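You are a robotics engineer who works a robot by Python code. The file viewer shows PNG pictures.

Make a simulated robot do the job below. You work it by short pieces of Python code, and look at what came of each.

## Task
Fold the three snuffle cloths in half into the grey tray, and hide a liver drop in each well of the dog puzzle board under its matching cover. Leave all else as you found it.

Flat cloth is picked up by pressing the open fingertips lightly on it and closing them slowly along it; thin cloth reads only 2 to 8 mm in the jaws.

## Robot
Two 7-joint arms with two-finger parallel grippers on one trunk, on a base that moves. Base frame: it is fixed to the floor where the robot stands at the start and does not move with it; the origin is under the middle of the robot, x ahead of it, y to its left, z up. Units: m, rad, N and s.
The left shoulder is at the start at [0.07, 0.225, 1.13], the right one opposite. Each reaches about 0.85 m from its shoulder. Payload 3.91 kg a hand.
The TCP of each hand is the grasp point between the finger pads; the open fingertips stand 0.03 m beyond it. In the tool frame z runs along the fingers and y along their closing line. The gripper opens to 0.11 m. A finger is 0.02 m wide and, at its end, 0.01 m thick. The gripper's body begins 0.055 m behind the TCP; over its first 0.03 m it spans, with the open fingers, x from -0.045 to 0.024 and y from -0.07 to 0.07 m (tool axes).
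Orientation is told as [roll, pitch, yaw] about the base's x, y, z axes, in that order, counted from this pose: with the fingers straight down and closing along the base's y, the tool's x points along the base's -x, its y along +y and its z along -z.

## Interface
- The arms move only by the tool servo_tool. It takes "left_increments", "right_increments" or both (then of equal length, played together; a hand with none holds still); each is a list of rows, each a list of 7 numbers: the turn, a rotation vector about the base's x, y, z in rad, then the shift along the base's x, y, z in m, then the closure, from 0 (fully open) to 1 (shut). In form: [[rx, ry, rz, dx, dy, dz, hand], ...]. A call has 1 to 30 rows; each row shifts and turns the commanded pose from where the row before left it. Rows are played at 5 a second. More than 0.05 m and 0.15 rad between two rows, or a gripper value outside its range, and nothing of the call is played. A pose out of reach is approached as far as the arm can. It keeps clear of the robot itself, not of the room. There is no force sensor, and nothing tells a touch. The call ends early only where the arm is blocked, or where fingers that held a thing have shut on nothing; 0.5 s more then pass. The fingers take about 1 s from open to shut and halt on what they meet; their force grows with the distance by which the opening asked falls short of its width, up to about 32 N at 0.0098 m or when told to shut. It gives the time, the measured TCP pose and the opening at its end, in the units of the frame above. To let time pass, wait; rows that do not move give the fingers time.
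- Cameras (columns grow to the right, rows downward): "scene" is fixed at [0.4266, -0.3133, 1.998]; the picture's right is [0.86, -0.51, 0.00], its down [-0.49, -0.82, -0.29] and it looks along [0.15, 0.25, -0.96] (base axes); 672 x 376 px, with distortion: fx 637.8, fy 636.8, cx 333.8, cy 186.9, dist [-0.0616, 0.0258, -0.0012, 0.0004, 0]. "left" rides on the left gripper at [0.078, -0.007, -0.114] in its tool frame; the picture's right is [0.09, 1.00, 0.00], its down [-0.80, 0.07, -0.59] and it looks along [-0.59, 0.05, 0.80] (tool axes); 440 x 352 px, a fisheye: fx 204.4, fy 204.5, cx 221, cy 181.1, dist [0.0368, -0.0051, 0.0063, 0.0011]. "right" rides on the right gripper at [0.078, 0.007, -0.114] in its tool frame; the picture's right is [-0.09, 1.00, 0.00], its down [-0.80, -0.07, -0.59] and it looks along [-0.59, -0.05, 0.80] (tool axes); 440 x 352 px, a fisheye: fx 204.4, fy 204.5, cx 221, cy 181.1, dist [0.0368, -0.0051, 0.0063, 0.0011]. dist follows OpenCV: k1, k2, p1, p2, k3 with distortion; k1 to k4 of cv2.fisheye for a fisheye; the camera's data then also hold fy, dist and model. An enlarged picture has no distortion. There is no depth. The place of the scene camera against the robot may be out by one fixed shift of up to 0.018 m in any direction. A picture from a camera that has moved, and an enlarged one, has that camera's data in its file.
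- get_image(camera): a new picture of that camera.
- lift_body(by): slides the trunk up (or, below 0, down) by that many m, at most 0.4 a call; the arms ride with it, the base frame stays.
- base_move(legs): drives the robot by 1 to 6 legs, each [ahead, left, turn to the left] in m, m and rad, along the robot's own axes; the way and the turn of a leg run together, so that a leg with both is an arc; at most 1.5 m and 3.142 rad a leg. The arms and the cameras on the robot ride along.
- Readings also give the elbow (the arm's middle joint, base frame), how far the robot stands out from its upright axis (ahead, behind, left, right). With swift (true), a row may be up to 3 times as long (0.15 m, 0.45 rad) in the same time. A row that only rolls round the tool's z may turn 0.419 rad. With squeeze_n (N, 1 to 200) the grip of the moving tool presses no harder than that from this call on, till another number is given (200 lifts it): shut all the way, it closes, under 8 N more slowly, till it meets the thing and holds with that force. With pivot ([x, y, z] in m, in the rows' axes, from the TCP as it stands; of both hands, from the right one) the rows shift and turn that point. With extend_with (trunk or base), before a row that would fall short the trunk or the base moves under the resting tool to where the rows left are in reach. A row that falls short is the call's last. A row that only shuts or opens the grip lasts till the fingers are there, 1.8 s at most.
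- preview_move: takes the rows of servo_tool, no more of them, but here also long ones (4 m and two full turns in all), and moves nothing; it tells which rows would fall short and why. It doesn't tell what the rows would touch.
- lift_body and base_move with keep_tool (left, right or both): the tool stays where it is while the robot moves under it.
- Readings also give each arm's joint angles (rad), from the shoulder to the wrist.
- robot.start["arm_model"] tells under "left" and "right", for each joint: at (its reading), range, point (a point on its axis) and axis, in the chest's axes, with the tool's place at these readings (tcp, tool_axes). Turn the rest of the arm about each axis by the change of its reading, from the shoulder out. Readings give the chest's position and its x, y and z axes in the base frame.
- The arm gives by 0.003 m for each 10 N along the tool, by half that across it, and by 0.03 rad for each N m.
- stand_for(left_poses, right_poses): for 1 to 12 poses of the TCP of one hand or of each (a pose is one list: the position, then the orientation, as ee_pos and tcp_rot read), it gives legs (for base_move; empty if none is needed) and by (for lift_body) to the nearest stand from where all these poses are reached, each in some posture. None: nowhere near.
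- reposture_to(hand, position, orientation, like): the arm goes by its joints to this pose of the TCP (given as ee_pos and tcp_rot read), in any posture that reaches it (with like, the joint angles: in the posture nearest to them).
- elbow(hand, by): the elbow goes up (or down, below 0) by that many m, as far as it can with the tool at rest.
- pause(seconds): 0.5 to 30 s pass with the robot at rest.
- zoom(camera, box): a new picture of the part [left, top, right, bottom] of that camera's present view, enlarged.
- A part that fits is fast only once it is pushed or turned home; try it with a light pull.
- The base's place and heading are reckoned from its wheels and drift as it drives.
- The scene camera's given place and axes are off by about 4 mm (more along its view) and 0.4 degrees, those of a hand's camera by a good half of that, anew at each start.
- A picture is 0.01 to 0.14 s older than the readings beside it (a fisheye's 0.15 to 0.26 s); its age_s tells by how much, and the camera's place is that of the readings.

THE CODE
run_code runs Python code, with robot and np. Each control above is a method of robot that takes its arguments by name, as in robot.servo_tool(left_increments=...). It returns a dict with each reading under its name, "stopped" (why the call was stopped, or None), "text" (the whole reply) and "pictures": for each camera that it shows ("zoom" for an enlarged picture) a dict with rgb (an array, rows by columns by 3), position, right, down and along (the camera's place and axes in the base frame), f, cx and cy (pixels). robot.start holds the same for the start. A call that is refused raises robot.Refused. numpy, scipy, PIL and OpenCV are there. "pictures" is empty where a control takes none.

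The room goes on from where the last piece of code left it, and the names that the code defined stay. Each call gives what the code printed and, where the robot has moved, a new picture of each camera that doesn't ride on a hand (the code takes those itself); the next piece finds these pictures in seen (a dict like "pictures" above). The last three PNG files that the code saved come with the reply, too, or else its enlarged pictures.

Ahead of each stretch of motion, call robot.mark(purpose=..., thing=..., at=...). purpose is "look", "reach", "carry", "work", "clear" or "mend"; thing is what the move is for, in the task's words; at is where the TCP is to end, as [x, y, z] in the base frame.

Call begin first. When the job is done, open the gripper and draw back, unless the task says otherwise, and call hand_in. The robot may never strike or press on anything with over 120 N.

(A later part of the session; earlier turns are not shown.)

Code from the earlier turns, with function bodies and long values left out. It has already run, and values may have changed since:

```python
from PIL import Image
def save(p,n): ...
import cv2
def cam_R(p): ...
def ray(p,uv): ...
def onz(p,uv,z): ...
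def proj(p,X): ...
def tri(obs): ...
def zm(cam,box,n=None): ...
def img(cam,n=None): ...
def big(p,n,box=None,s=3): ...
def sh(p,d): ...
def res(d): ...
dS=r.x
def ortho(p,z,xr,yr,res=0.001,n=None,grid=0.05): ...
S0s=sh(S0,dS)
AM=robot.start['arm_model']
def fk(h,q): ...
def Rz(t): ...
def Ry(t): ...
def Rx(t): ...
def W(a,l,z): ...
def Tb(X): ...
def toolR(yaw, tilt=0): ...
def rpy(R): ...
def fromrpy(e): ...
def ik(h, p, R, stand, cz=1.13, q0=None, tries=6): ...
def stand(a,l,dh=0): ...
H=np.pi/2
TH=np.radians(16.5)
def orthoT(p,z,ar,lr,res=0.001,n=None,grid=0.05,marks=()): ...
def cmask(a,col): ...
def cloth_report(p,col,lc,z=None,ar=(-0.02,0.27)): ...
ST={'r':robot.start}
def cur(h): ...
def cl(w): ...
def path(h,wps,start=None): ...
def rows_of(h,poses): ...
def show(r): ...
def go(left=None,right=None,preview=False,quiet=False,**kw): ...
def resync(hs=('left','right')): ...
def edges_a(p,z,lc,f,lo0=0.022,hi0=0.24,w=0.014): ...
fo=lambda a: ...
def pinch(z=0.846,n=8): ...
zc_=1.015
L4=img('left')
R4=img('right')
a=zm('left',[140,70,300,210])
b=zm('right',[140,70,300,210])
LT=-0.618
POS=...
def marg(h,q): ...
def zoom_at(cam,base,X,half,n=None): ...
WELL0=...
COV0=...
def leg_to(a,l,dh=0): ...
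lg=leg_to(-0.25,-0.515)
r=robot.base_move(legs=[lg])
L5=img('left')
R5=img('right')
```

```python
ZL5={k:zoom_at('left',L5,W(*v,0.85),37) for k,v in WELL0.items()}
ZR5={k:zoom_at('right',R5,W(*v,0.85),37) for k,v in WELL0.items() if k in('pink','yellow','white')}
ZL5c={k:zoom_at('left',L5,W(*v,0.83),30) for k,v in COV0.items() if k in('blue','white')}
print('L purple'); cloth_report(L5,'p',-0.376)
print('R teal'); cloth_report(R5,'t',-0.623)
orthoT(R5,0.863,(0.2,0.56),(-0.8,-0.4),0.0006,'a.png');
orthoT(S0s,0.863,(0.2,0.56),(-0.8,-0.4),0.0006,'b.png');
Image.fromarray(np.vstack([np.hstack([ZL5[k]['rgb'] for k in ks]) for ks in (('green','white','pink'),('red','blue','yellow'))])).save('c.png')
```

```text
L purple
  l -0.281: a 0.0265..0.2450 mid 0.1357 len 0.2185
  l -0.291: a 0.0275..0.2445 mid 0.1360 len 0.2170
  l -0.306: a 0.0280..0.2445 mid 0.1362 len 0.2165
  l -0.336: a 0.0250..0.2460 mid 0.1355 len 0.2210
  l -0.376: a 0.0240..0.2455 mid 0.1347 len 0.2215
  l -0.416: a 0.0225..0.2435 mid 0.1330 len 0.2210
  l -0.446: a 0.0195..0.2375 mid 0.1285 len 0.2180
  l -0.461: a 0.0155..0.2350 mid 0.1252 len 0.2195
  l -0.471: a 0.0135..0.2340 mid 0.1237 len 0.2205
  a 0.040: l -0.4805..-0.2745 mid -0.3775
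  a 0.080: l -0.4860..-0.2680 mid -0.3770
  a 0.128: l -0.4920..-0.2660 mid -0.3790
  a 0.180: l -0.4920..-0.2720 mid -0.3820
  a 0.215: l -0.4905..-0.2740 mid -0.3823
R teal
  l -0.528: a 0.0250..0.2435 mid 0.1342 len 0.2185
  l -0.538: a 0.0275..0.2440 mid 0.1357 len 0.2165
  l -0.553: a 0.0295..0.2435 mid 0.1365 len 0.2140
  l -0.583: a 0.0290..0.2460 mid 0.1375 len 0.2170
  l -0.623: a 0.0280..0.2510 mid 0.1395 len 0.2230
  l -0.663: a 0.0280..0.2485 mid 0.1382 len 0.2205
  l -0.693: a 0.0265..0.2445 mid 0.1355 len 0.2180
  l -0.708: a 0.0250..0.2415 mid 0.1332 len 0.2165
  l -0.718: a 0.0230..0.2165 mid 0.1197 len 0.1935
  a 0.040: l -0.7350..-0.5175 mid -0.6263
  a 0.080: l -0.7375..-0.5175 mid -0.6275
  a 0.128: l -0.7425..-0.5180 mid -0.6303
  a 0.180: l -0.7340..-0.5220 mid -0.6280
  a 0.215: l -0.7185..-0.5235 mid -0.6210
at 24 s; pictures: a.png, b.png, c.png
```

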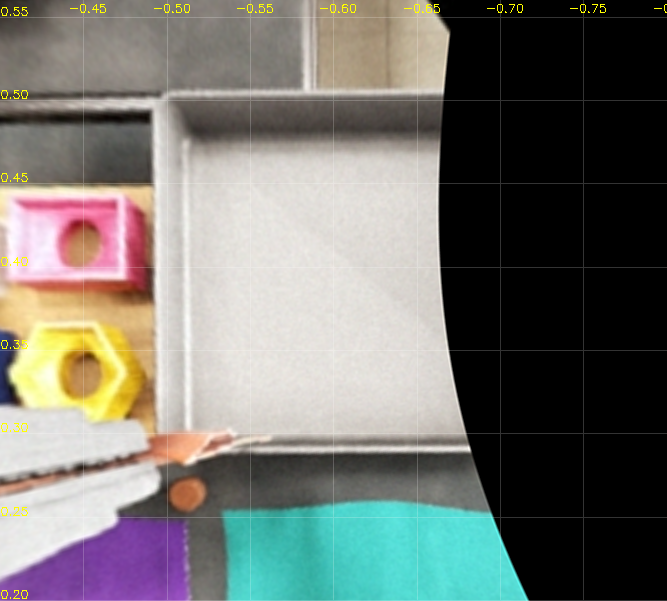

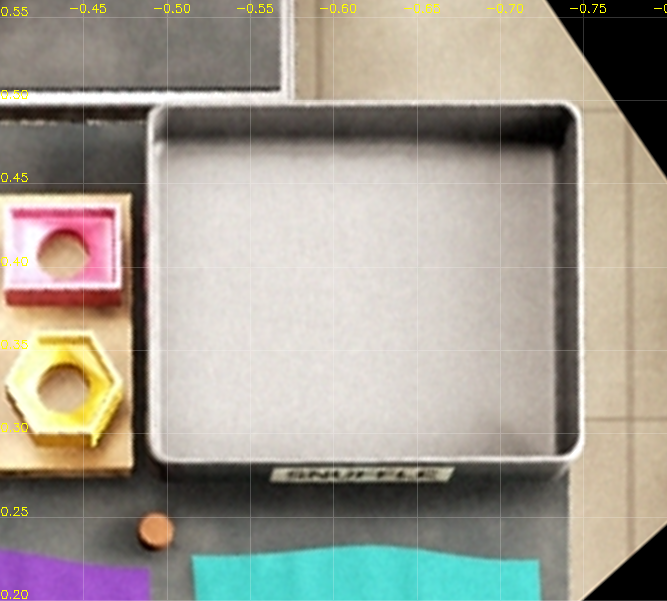

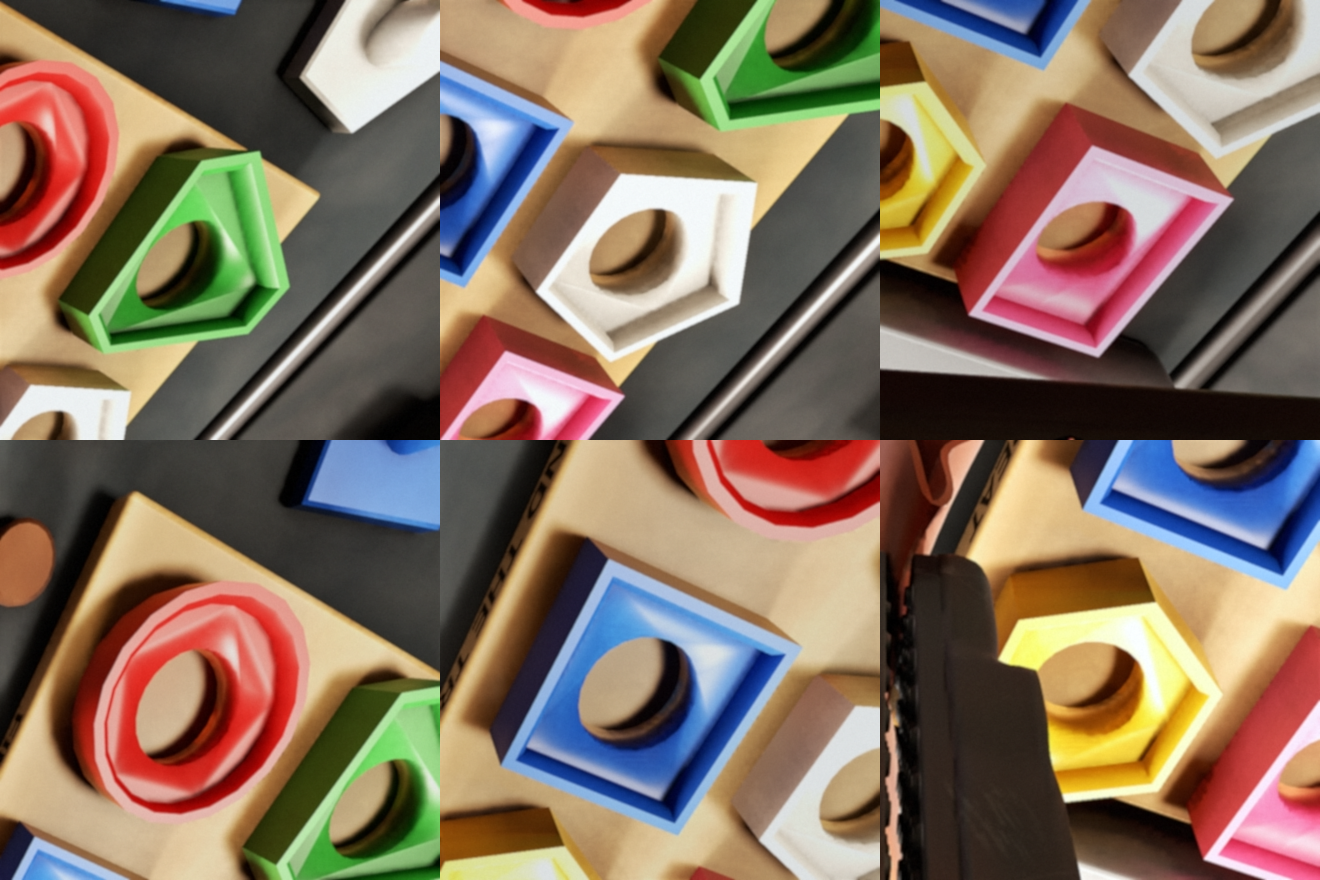

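```python
LT=-0.622
def pair(a,z,tilt,n,c=None,lc=None,half=0.085):
    lc=LT if lc is None else lc
    out={}
    for h,s in (('left',1),('right',-1)):
        R=toolR(-s*H,tilt); out[h]=(W(a,lc+s*half,z)-0.03*R[:,2],R,c,n)
    return out
def go2(*ws,**kw): return go(left=[w['left'] for w in ws],right=[w['right'] for w in ws],**kw)
ws=[pair(0.44,0.985,0.3,10,lc=LT+0.006),pair(0.468,0.945,0.4,5)]
go2(*ws,preview=True)
go2(*ws)
L6=img('left');R6=img('right')
big(L6,'a.png',s=2);big(R6,'b.png',s=2)
```

```text
left 15 rows; max step 0.0342 0.059
right 15 rows; max step 0.0302 0.059
every row is in reach
left T [ 0.4561 -0.5368  0.9733] err [-0.0002  0.0002  0.0007] rot err [ 0.     0.    -0.002] w 0.002 q [1.953, -0.229, -2.272, 0.688, -1.061, 0.503, 1.054]
right T [ 0.4563 -0.7067  0.973 ] err [-0.      0.0003  0.0004] rot err [-0.     0.     0.001] w 0.002 q [2.037, 0.349, -2.192, 1.121, -1.044, 0.302, 0.836]
t 28.1 stopped None base [0.268, -0.4172, 0.295] chest [0.2748, -0.4166, 1.1294]
at 29 s; pictures: scene, a.png, b.png
```

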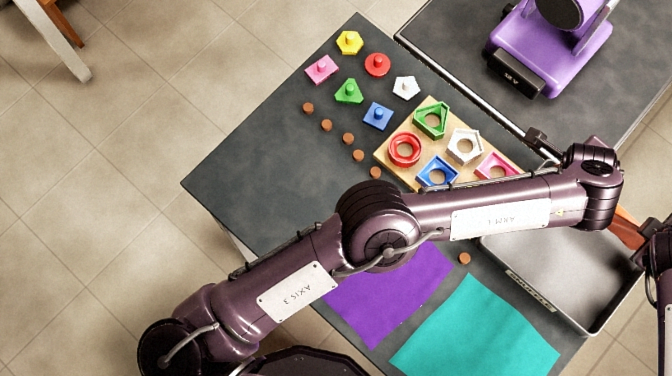

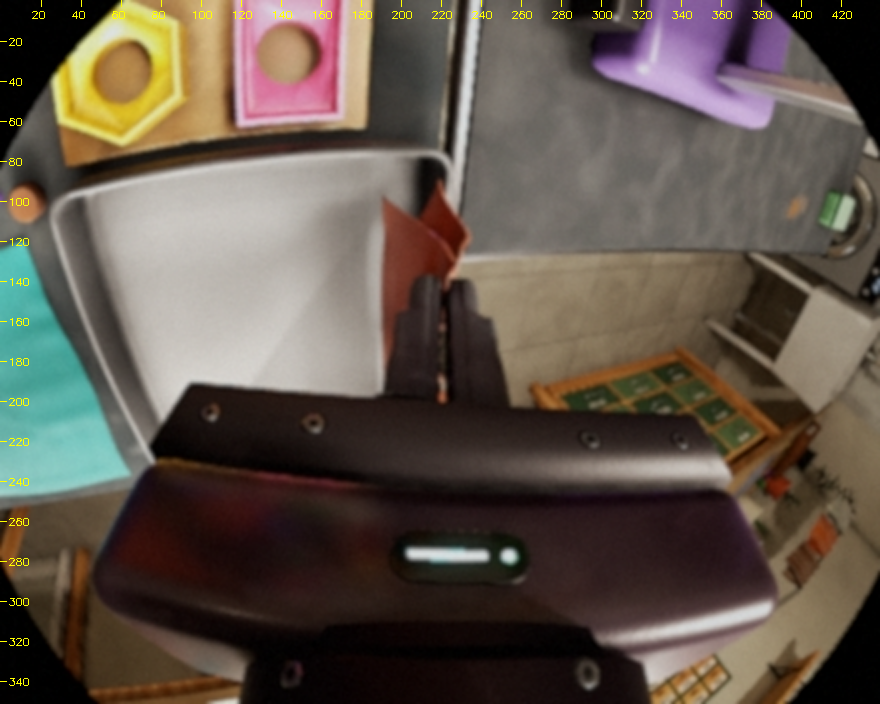

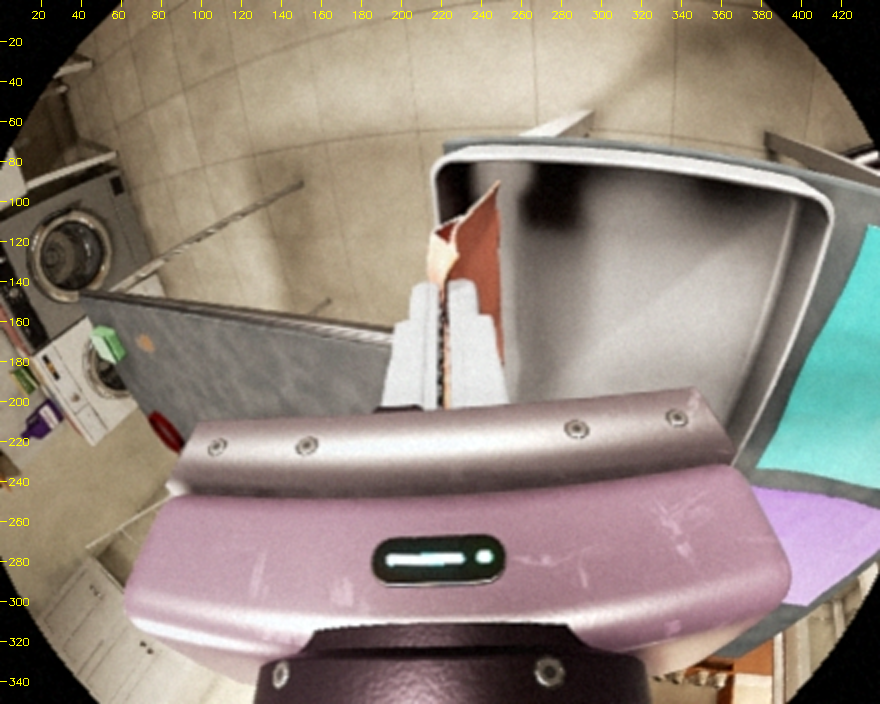

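```python
ZL6={k:zoom_at('left',L6,W(*v,0.85),45) for k,v in WELL0.items() if k in('pink','yellow')}
print('left rim', Tb(onz(L6,(140,77.5),0.863)),Tb(onz(L6,(70,88),0.863)), 'far', Tb(onz(L6,(225,100),0.863)),'near',Tb(onz(L6,(40,150),0.863)))
print('right rim', Tb(onz(R6,(300,81),0.863)),Tb(onz(R6,(370,90),0.863)), 'far', Tb(onz(R6,(217,100),0.863)),'near',Tb(onz(R6,(400,160),0.863)))
def at_dist(p,uv,c,d):
    r_=ray(p,uv)[0];o=np.array(p['position'])-c;b=o@r_;t=-b+np.sqrt(max(b*b-(o@o-d*d),0));return Tb(np.array(p['position'])+t*r_)
tl=cur('left')[0]+0.03*cur('left')[1][:,2];tr=cur('right')[0]+0.03*cur('right')[1][:,2]
print(at_dist(L6,(191,98),tl,0.11),at_dist(L6,(219,89),tl,0.088),at_dist(R6,(248.5,90),tr,0.091),at_dist(R6,(232,107),tr,0.104))
a=zm('left',[160,60,280,180]);b=zm('right',[170,60,290,180])
Image.fromarray(np.hstack([a['rgb'],b['rgb']])).save('a.png')
```

```text
left rim [ 0.4123 -0.4891  0.863 ] [ 0.342  -0.4901  0.863 ] far [ 0.506  -0.5177  0.863 ] near [ 0.2915 -0.5482  0.863 ]
right rim [ 0.415  -0.7518  0.863 ] [ 0.3452 -0.7524  0.863 ] far [ 0.506 -0.727  0.863] near [ 0.2911 -0.685   0.863 ]
[ 0.4727 -0.5208  0.8369] [ 0.4948 -0.5034  0.8688] [ 0.4691 -0.7387  0.8602] [ 0.4951 -0.7136  0.8452]
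at 29 s; pictures: a.png
```

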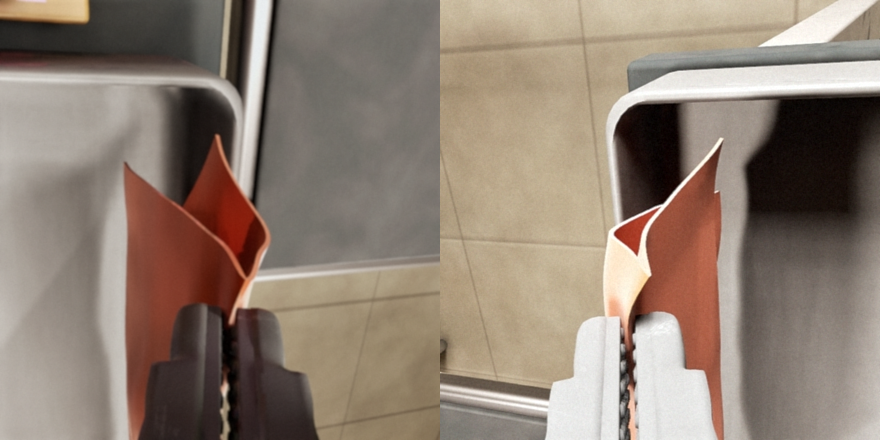

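```python
robot.mark(purpose='carry',thing='orange snuffle cloth: lay it folded in the grey tray',at=list(map(float,pair(0.358,0.833,0.4,1)['left'][0])))
ws=[pair(0.443,0.915,0.4,4),pair(0.395,0.866,0.4,5),pair(0.358,0.833,0.4,5)]
go2(*ws)
L7=img('left');R7=img('right')
big(L7,'a.png',s=2);big(R7,'b.png',s=2)
```

```text
left T [ 0.3466 -0.5371  0.8614] err [ 0.0003 -0.0001  0.0008] rot err [ 0.    -0.    -0.002] w 0.002 q [1.857, 0.051, -2.061, 1.361, -1.058, -0.017, 1.33]
right T [ 0.3457 -0.7075  0.861 ] err [-0.0006 -0.0005  0.0004] rot err [-0.    -0.     0.001] w 0.002 q [1.923, 0.639, -2.138, 1.681, -0.979, -0.105, 1.025]
t 32.5 stopped None base [0.268, -0.4171, 0.295] chest [0.2743, -0.417, 1.1312]
at 33 s; pictures: scene, a.png, b.png
```

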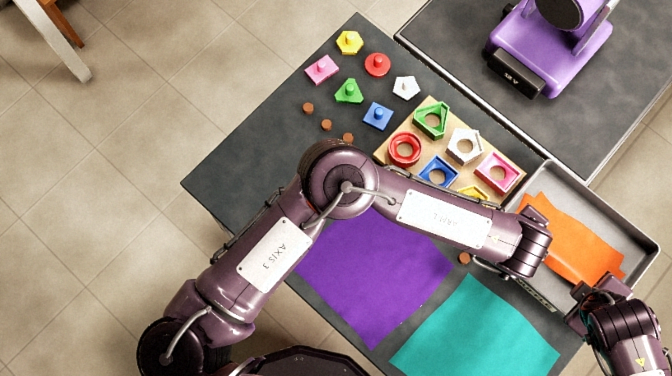

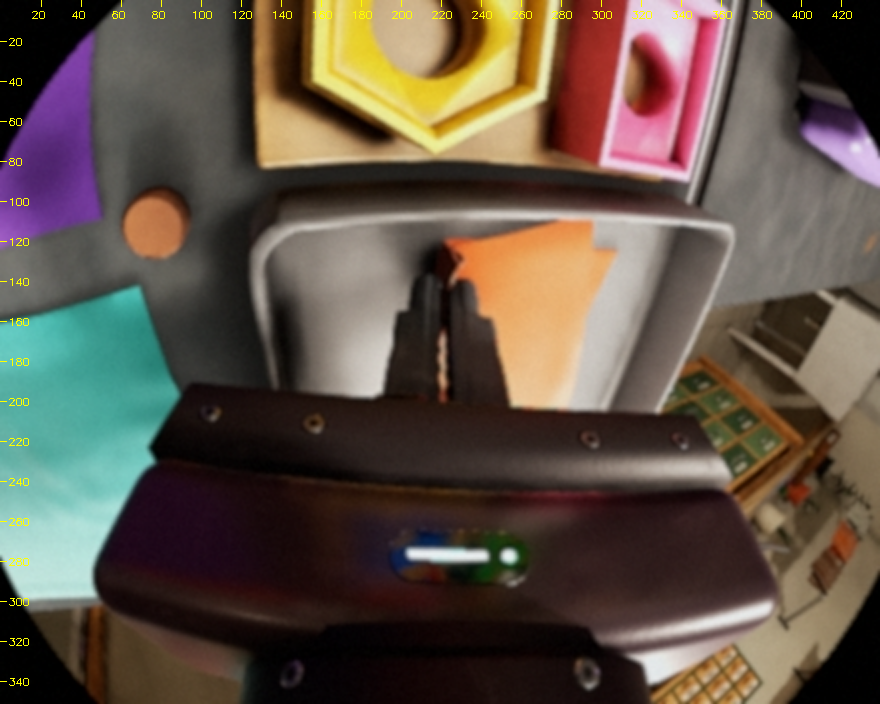

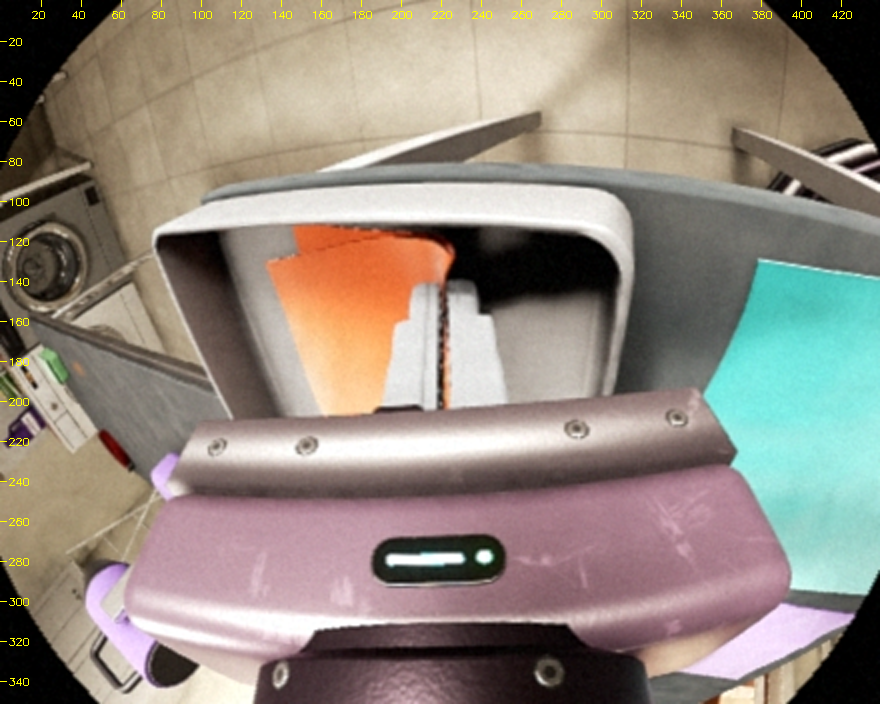

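```python
ZL7={k:zoom_at('left',L7,W(*v,0.85),60) for k,v in WELL0.items() if k in('pink',)}
robot.mark(purpose='clear',thing='orange snuffle cloth',at=list(map(float,pair(0.335,0.90,0.3,1)['left'][0])))
WO=0.034
go2(pair(0.357,0.836,0.4,2,cl(0.026)),pair(0.348,0.852,0.4,3,cl(0.028)),pair(0.33,0.90,0.3,4,cl(WO)))
L8=img('left');R8=img('right')
big(L8,'a.png',s=2);big(R8,'b.png',s=2)
z=zm('scene',[470,150,672,340]); orthoT(sh(z,dS),0.822,(0.26,0.53),(-0.77,-0.47),0.0005,'c.png');
```

```text
left T [ 0.3209 -0.537   0.9296] err [-0.0002  0.      0.0009] rot err [ 0.002 -0.001 -0.003] w 0.033 q [1.99, 0.082, -1.974, 1.41, -1.196, 0.173, 1.33]
right T [ 0.3202 -0.7072  0.9292] err [-0.0009 -0.0002  0.0005] rot err [ 0.001 -0.002  0.001] w 0.034 q [2.056, 0.663, -2.058, 1.723, -1.182, 0.082, 1.044]
t 35.2 stopped None base [0.268, -0.4172, 0.295] chest [0.2741, -0.417, 1.13]
at 35 s; pictures: scene, a.png, b.png, c.png
```

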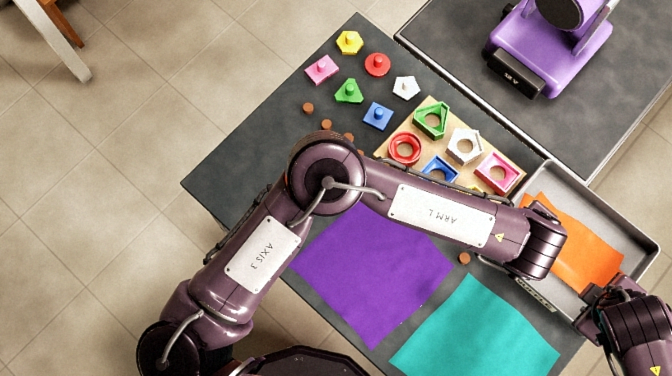

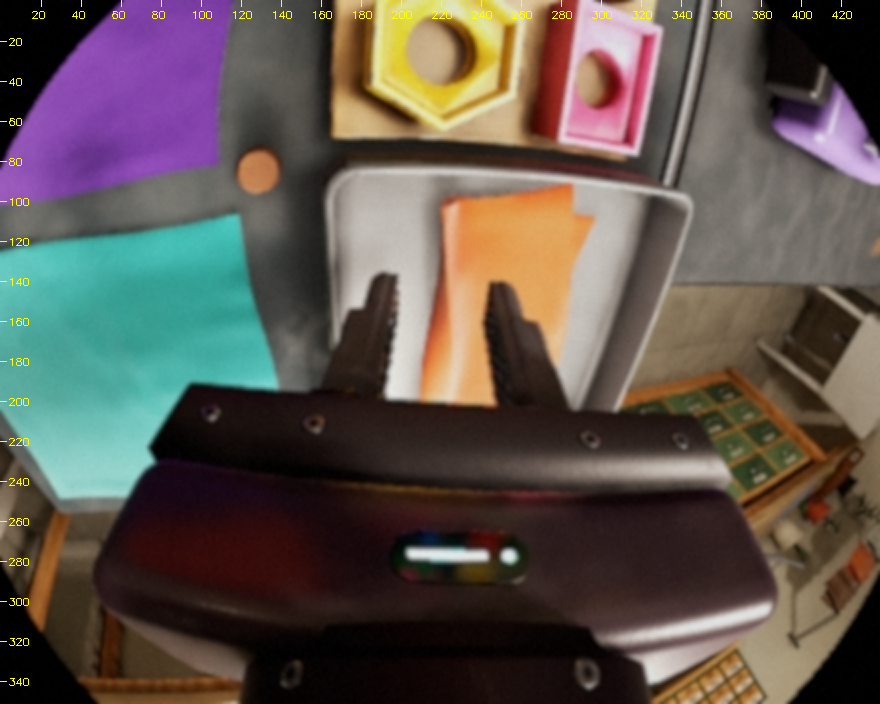

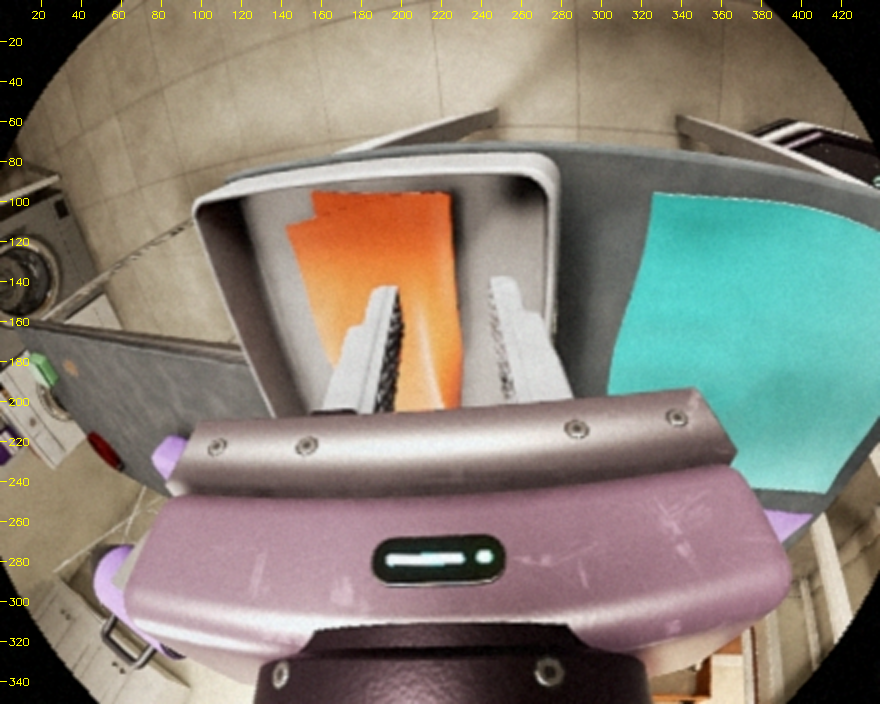

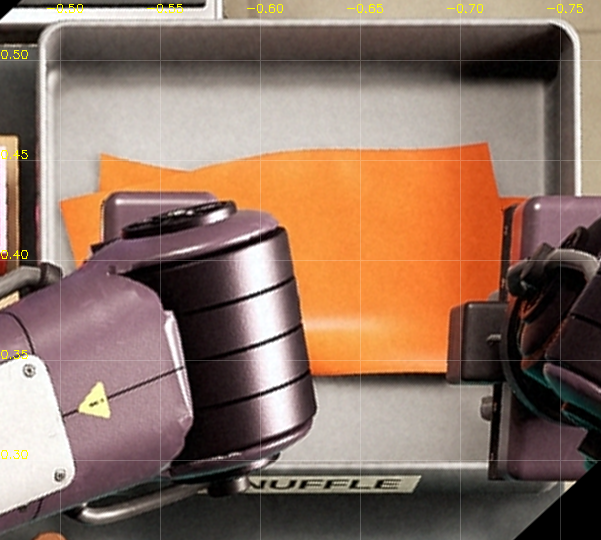

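```python
zl=zm('left',[205,75,315,185]);zr=zm('right',[130,75,240,185])
Image.fromarray(cv2.resize(np.hstack([zl['rgb'],zr['rgb']]),None,fx=1.5,fy=1.5,interpolation=cv2.INTER_CUBIC)).save('a.png')
b1=orthoT(zl,0.822,(0.32,0.49),(-0.62,-0.48),0.0003,grid=0.01)[3]
b2=orthoT(zr,0.822,(0.32,0.49),(-0.76,-0.62),0.0003,grid=0.01)[3]
Image.fromarray(np.hstack([b1,b2])).save('b.png')
```

```text
at 35 s; pictures: a.png, b.png
```

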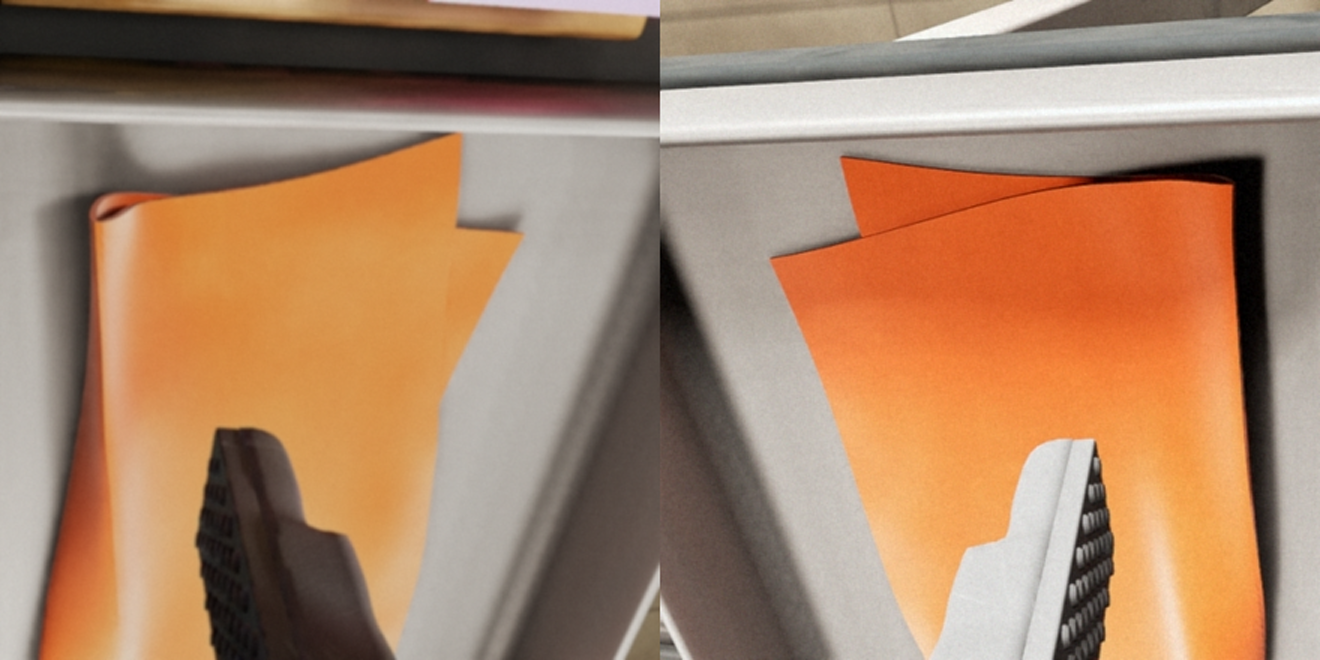

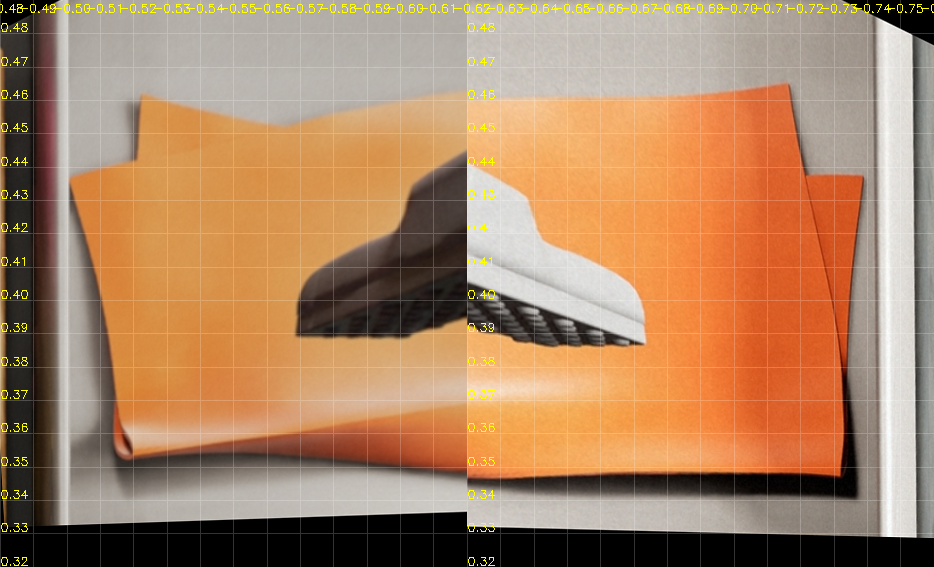

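```python
z1=zm('left',[205,85,255,135]);z2=zm('right',[190,80,240,130])
z3=zm('left',[195,120,265,190]);z4=zm('right',[190,130,260,200])
Image.fromarray(cv2.resize(np.vstack([np.hstack([z1['rgb'],z2['rgb']]),np.hstack([z3['rgb'],z4['rgb']])]),None,fx=1.3,fy=1.3,interpolation=cv2.INTER_CUBIC)).save('a.png')
print(z1['f'])
import matplotlib; matplotlib.use('Agg'); import matplotlib.pyplot as plt
```

```text
1580.4
Traceback (most recent call last):
  File "code27", line 5, in <module>
    import matplotlib; matplotlib.use('Agg'); import matplotlib.pyplot as plt
    ^^^^^^^^^^^^^^^^^
ModuleNotFoundError: No module named 'matplotlib'
at 35 s; pictures: a.png
```

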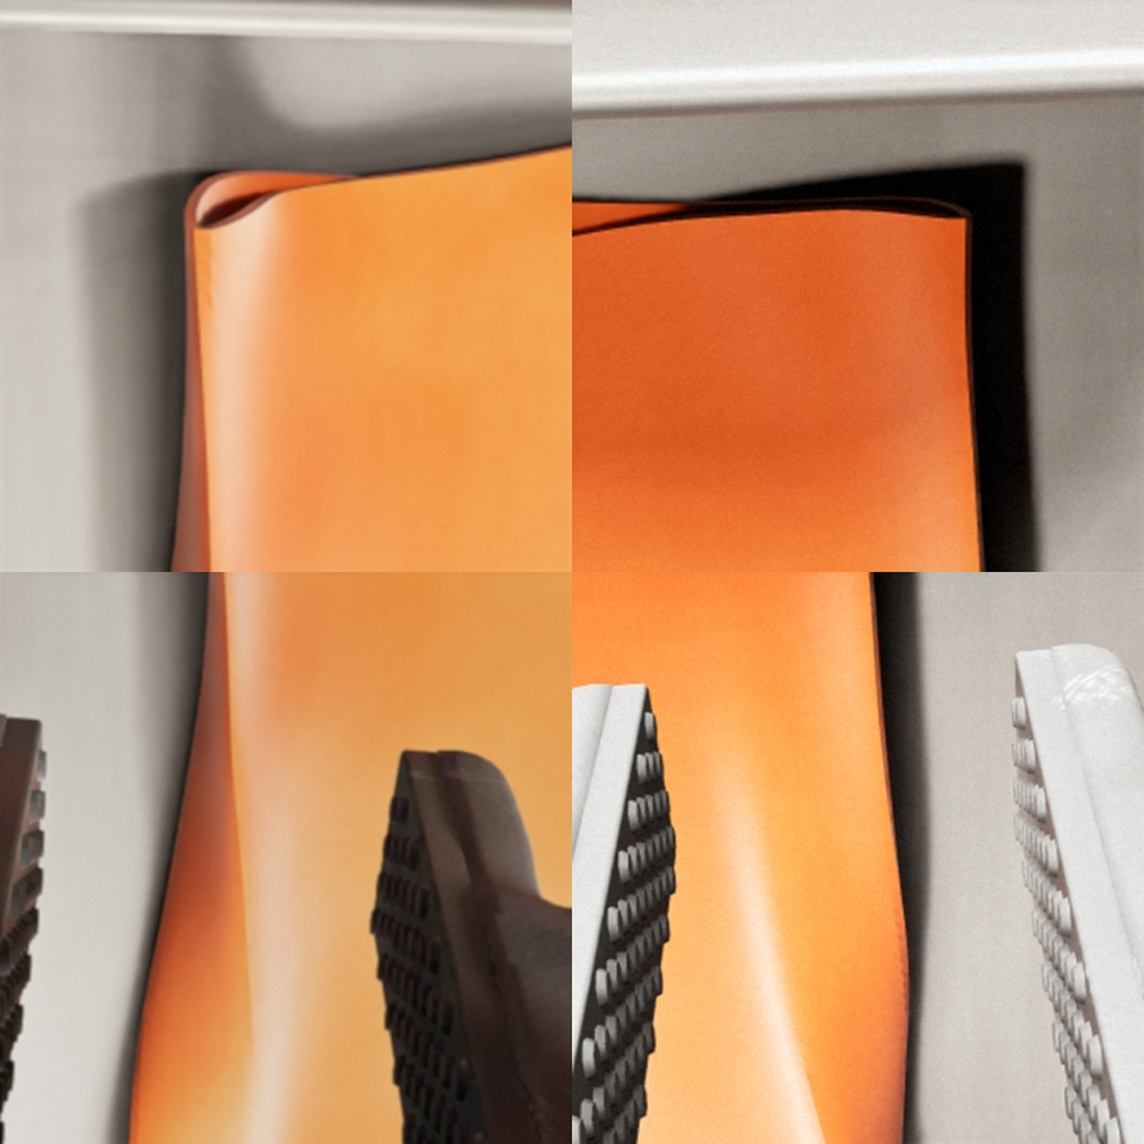

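```python
def tipw(h,a,l,z,yaw,tilt,c,n):
    R=toolR(yaw,tilt); return (W(a,l,z)-0.03*R[:,2],R,c,n)
w=[tipw('right',0.44,-0.70,0.87,H,0.15,cl(0.003),7),tipw('right',0.456,-0.70,0.832,H,0.08,cl(0.003),4),tipw('right',0.456,-0.70,0.8195,H,0.08,cl(0.003),3)]
go(right=w,preview=True)
robot.mark(purpose='mend',thing='orange snuffle cloth: square its top layer',at=list(map(float,w[-1][0])))
go(right=w)
def tips(h):
    p,R=cur(h); return Tb(p+0.03*R[:,2])
print(tips('right'))
def look_tray(n='a.png',z=0.822):
    Lc=img('left');Rc=img('right')
    zl=zoom_at('left',Lc,W(0.41,-0.54,z),60);zr=zoom_at('right',Rc,W(0.41,-0.70,z),75)
    b1=orthoT(zl,z,(0.30,0.50),(-0.62,-0.48),0.0003,grid=0.02)[3]
    b2=orthoT(zr,z,(0.30,0.50),(-0.76,-0.62),0.0003,grid=0.02)[3]
    Image.fromarray(np.hstack([b1,b2])).save(n)
    Image.fromarray(np.hstack([zl['rgb'],zr['rgb']])).save('b.png')
look_tray()
```

```text
right 14 rows; max step 0.0232 0.029
every row is in reach
left T [ 0.3201 -0.5357  0.9301] err [-0.001   0.0013  0.0014] rot err [ 0.001 -0.004 -0.003] w 0.033 q [1.988, 0.082, -1.974, 1.412, -1.196, 0.169, 1.332]
right T [ 0.4558 -0.6989  0.8543] err [0.0022 0.0011 0.0049] rot err [-0.    -0.    -0.004] w 0.0025 q [1.646, -0.056, -2.503, 0.353, -1.124, 0.846, 0.625]
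t 38.2 stopped None base [0.2679, -0.4171, 0.295] chest [0.273, -0.416, 1.1305]
[ 0.4582 -0.6989  0.8244]
at 38 s; pictures: scene, a.png, b.png
```

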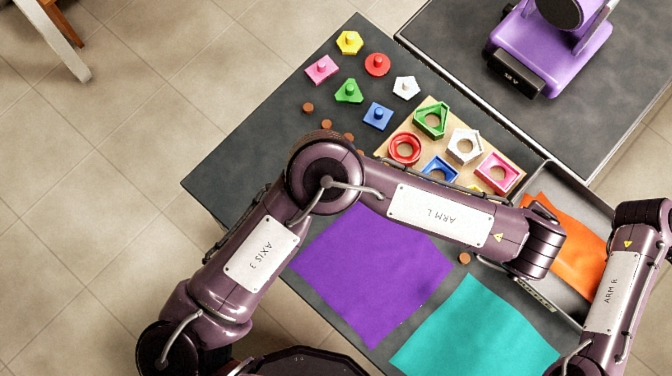

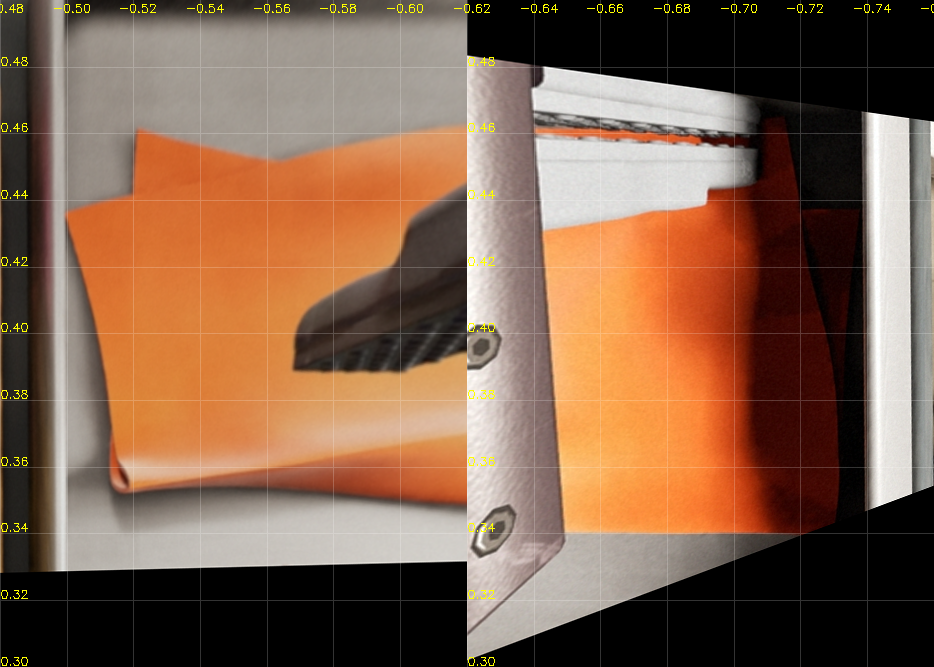

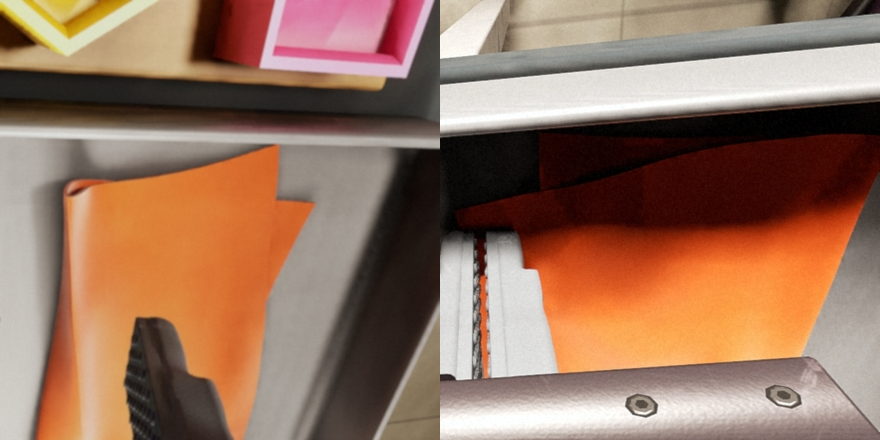

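```python
go(right=[tipw('right',0.457,-0.70,0.8232,H,0.08,None,2),tipw('right',0.447,-0.711,0.8232,H,0.08,None,5)])
print(tips('right'))
look_tray()
```

```text
left T [ 0.3214 -0.5361  0.9293] err [0.0002 0.0009 0.0006] rot err [ 0.002 -0.001 -0.003] w 0.033 q [1.988, 0.082, -1.974, 1.41, -1.196, 0.171, 1.332]
right T [ 0.4465 -0.71    0.8544] err [0.0019 0.001  0.0013] rot err [-0.     0.001 -0.004] w 0.0022 q [1.686, 0.047, -2.313, 0.487, -1.199, 0.654, 0.562]
t 40.0 stopped None base [0.268, -0.4172, 0.295] chest [0.2743, -0.4161, 1.1303]
[ 0.4489 -0.71    0.8245]
at 40 s; pictures: scene, a.png, b.png
```

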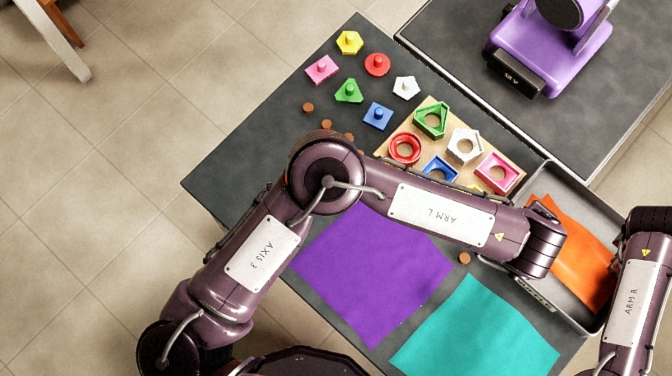

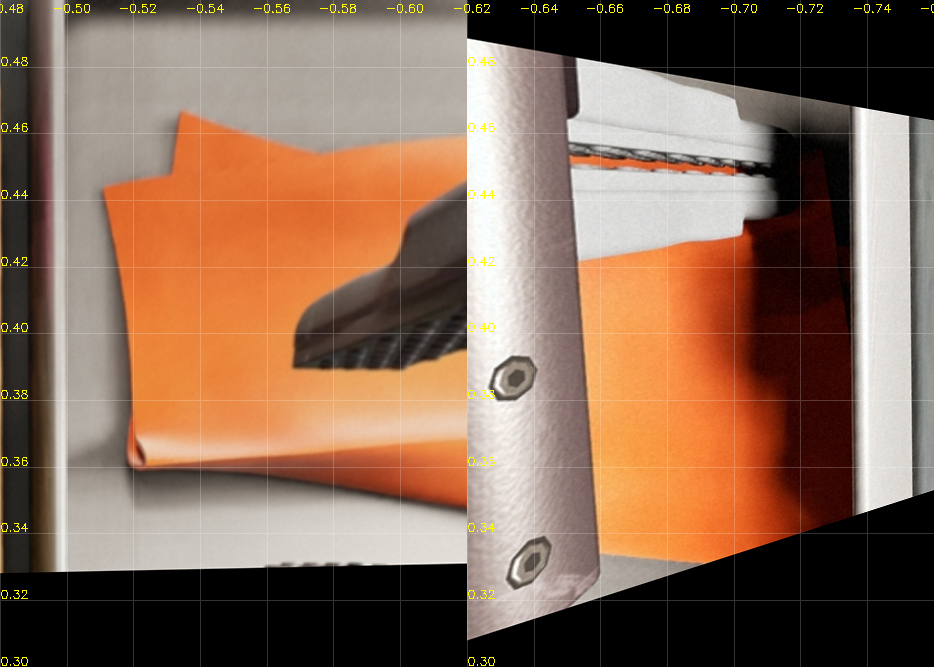

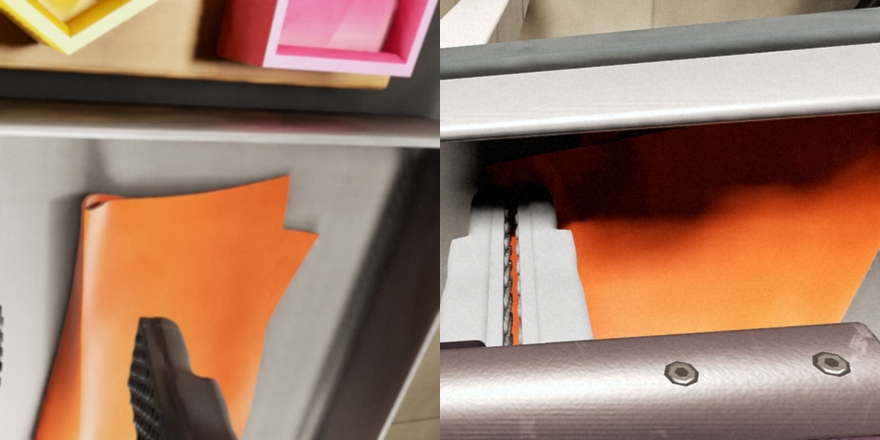

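```python
tl=0.33
w=[tipw('left',0.455,-0.538,0.87,-H,tl,cl(0.003),7),tipw('left',0.4705,-0.540,0.836,-H,tl,cl(0.003),4),tipw('left',0.4705,-0.540,0.825,-H,tl,cl(0.003),3)]
r=go(left=w,preview=True)
if 'every row is in reach' in r['text']:
    robot.mark(purpose='mend',thing='orange snuffle cloth: square its two layers',at=list(map(float,w[-1][0])))
    go(left=w); print(tips('left'),tips('right')); look_tray()
```

```text
left 14 rows; max step 0.0254 0.006
every row is in reach
left T [ 0.4627 -0.5403  0.8557] err [ 0.0019 -0.0003  0.0023] rot err [ 0.004 -0.002  0.004] w 0.004 q [1.288, -0.215, -0.574, 0.38, -0.935, -1.141, -0.171]
right T [ 0.4463 -0.7101  0.8545] err [0.0017 0.0009 0.0014] rot err [-0.     0.001 -0.004] w 0.0025 q [1.688, 0.047, -2.311, 0.489, -1.201, 0.654, 0.562]
t 45.2 stopped None base [0.268, -0.4171, 0.295] chest [0.2743, -0.4164, 1.13]
[ 0.4725 -0.5401  0.8273] [ 0.4487 -0.7101  0.8246]
at 45 s; pictures: scene, a.png, b.png
```

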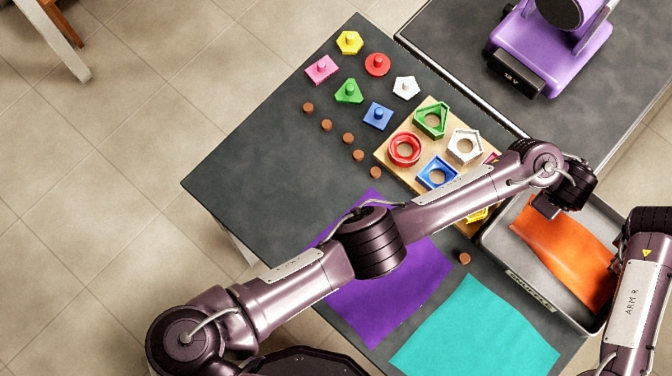

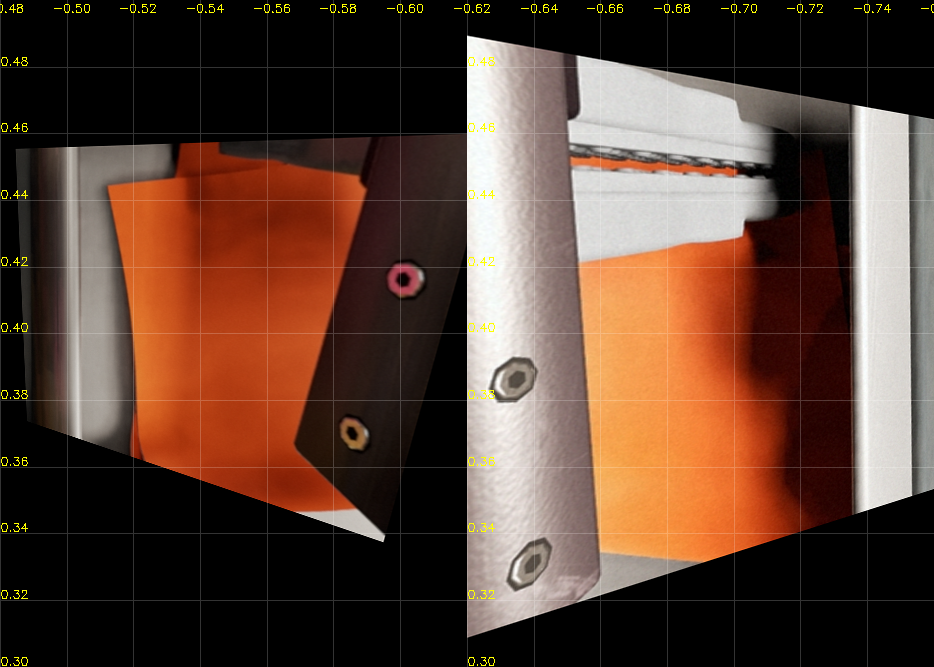

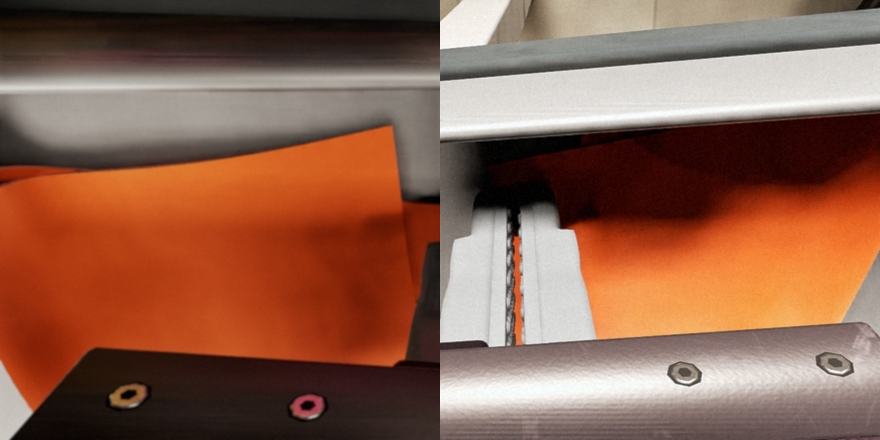

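```python
print(ST['r']['left_elbow'])
go(left=[tipw('left',0.463,-0.519,0.8256,-H,tl,None,8)]); print(tips('left'),tips('right'))
def look_tray(n='a.png',z=0.824):
    Lc=img('left');Rc=img('right')
    zl=zoom_at('left',Lc,W(0.42,-0.53,z),90);zr=zoom_at('right',Rc,W(0.41,-0.70,z),85)
    b1=orthoT(zl,z,(0.30,0.50),(-0.62,-0.48),0.0003,grid=0.02)[3]
    b2=orthoT(zr,z,(0.30,0.50),(-0.76,-0.62),0.0003,grid=0.02)[3]
    g=lambda a:(255*(a/255.)**0.6).astype(np.uint8)
    Image.fromarray(g(np.hstack([b1,b2]))).save(n)
    Image.fromarray(g(np.hstack([zl['rgb'],zr['rgb']]))).save('b.png')
    z_=zm('scene',[490,170,650,330]); orthoT(sh(z_,dS+Rz(TH)@[0.005,-0.001,0]),z,(0.28,0.53),(-0.77,-0.47),0.0004,'c.png',grid=0.02)
look_tray()
```

```text
[0.564, -0.171, 1.065]
left T [ 0.4549 -0.5195  0.8557] err [ 0.0016 -0.0005  0.0017] rot err [ 0.003 -0.004  0.004] w 0.004 q [1.225, -0.14, -0.565, 0.531, -1.073, -1.173, -0.058]
right T [ 0.4463 -0.7101  0.8545] err [0.0017 0.0009 0.0014] rot err [-0.     0.001 -0.004] w 0.0025 q [1.688, 0.047, -2.313, 0.489, -1.201, 0.656, 0.562]
t 47.1 stopped None base [0.268, -0.4172, 0.295] chest [0.2744, -0.4164, 1.1299]
[ 0.4648 -0.5194  0.8274] [ 0.4487 -0.7101  0.8246]
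at 47 s; pictures: scene, a.png, b.png, c.png
```

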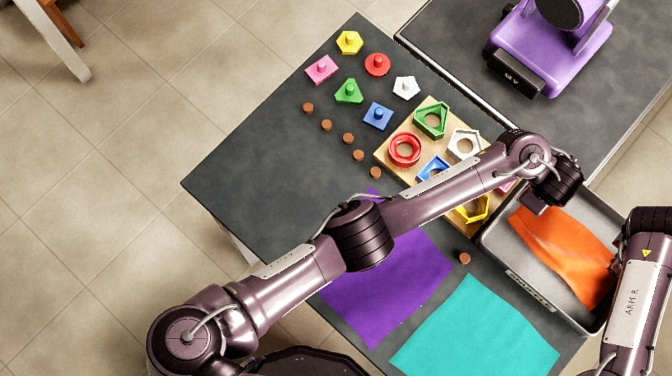

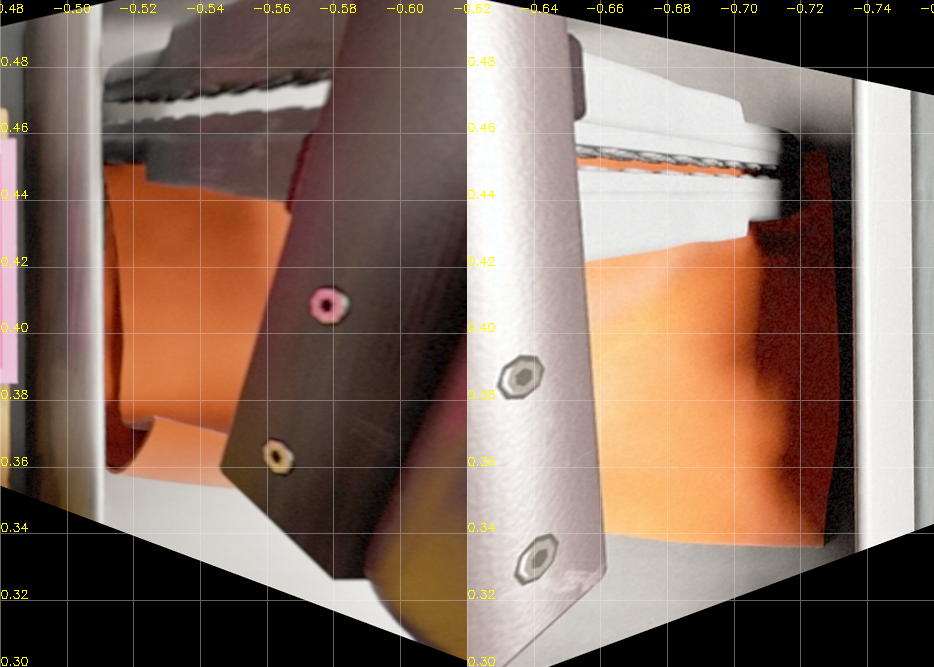

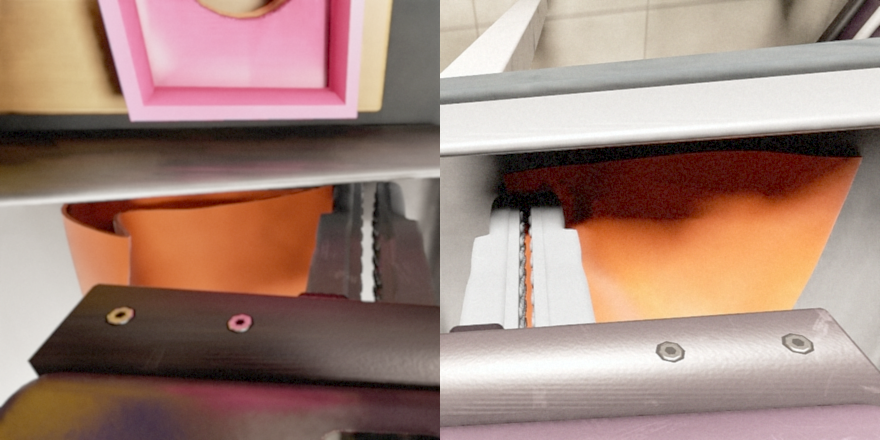

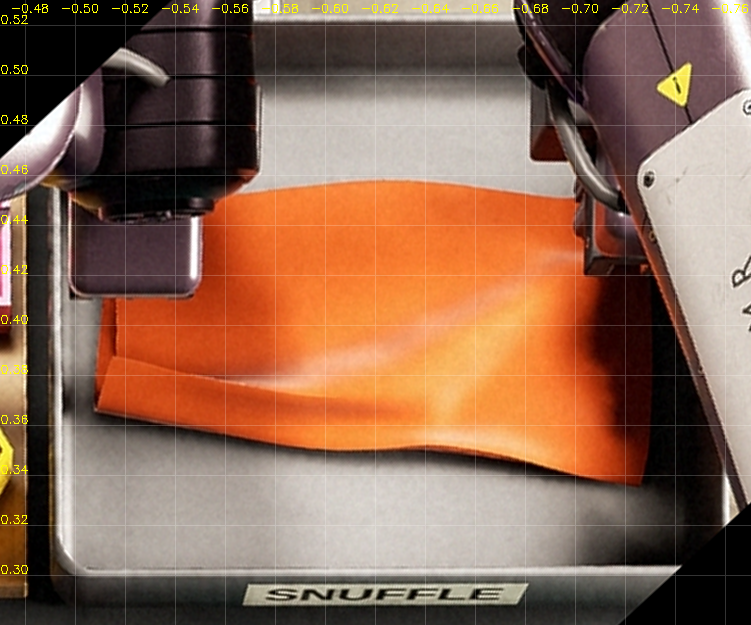

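```python
robot.mark(purpose='clear',thing='orange snuffle cloth',at=list(map(float,W(0.44,-0.525,0.92))))
wl=[tipw('left',0.463,-0.520,0.845,-H,tl,None,3),tipw('left',0.44,-0.525,0.895,-H,tl,cl(0.02),5)]
wr=[tipw('right',0.447,-0.711,0.845,H,0.1,None,3),tipw('right',0.425,-0.705,0.895,H,0.15,cl(0.02),5)]
go(left=wl,right=wr); print(ST['r']['left_elbow'],ST['r']['right_elbow'])
look_tray()
```

```text
left T [ 0.4303 -0.5251  0.923 ] err [-0.     -0.0001 -0.0004] rot err [ 0.006 -0.001  0.005] w 0.0187 q [1.279, -0.183, -0.377, 0.602, -1.424, -1.374, 0.218]
right T [ 0.4198 -0.7054  0.9241] err [-0.0008 -0.0004 -0.0006] rot err [-0.001  0.002  0.   ] w 0.021 q [1.888, 0.293, -2.079, 0.951, -1.279, 0.391, 0.681]
t 50.5 stopped None base [0.268, -0.4171, 0.295] chest [0.2749, -0.4166, 1.1299]
[0.563, -0.159, 1.063] [0.689, -0.599, 1.212]
at 51 s; pictures: scene, a.png, b.png, c.png
```

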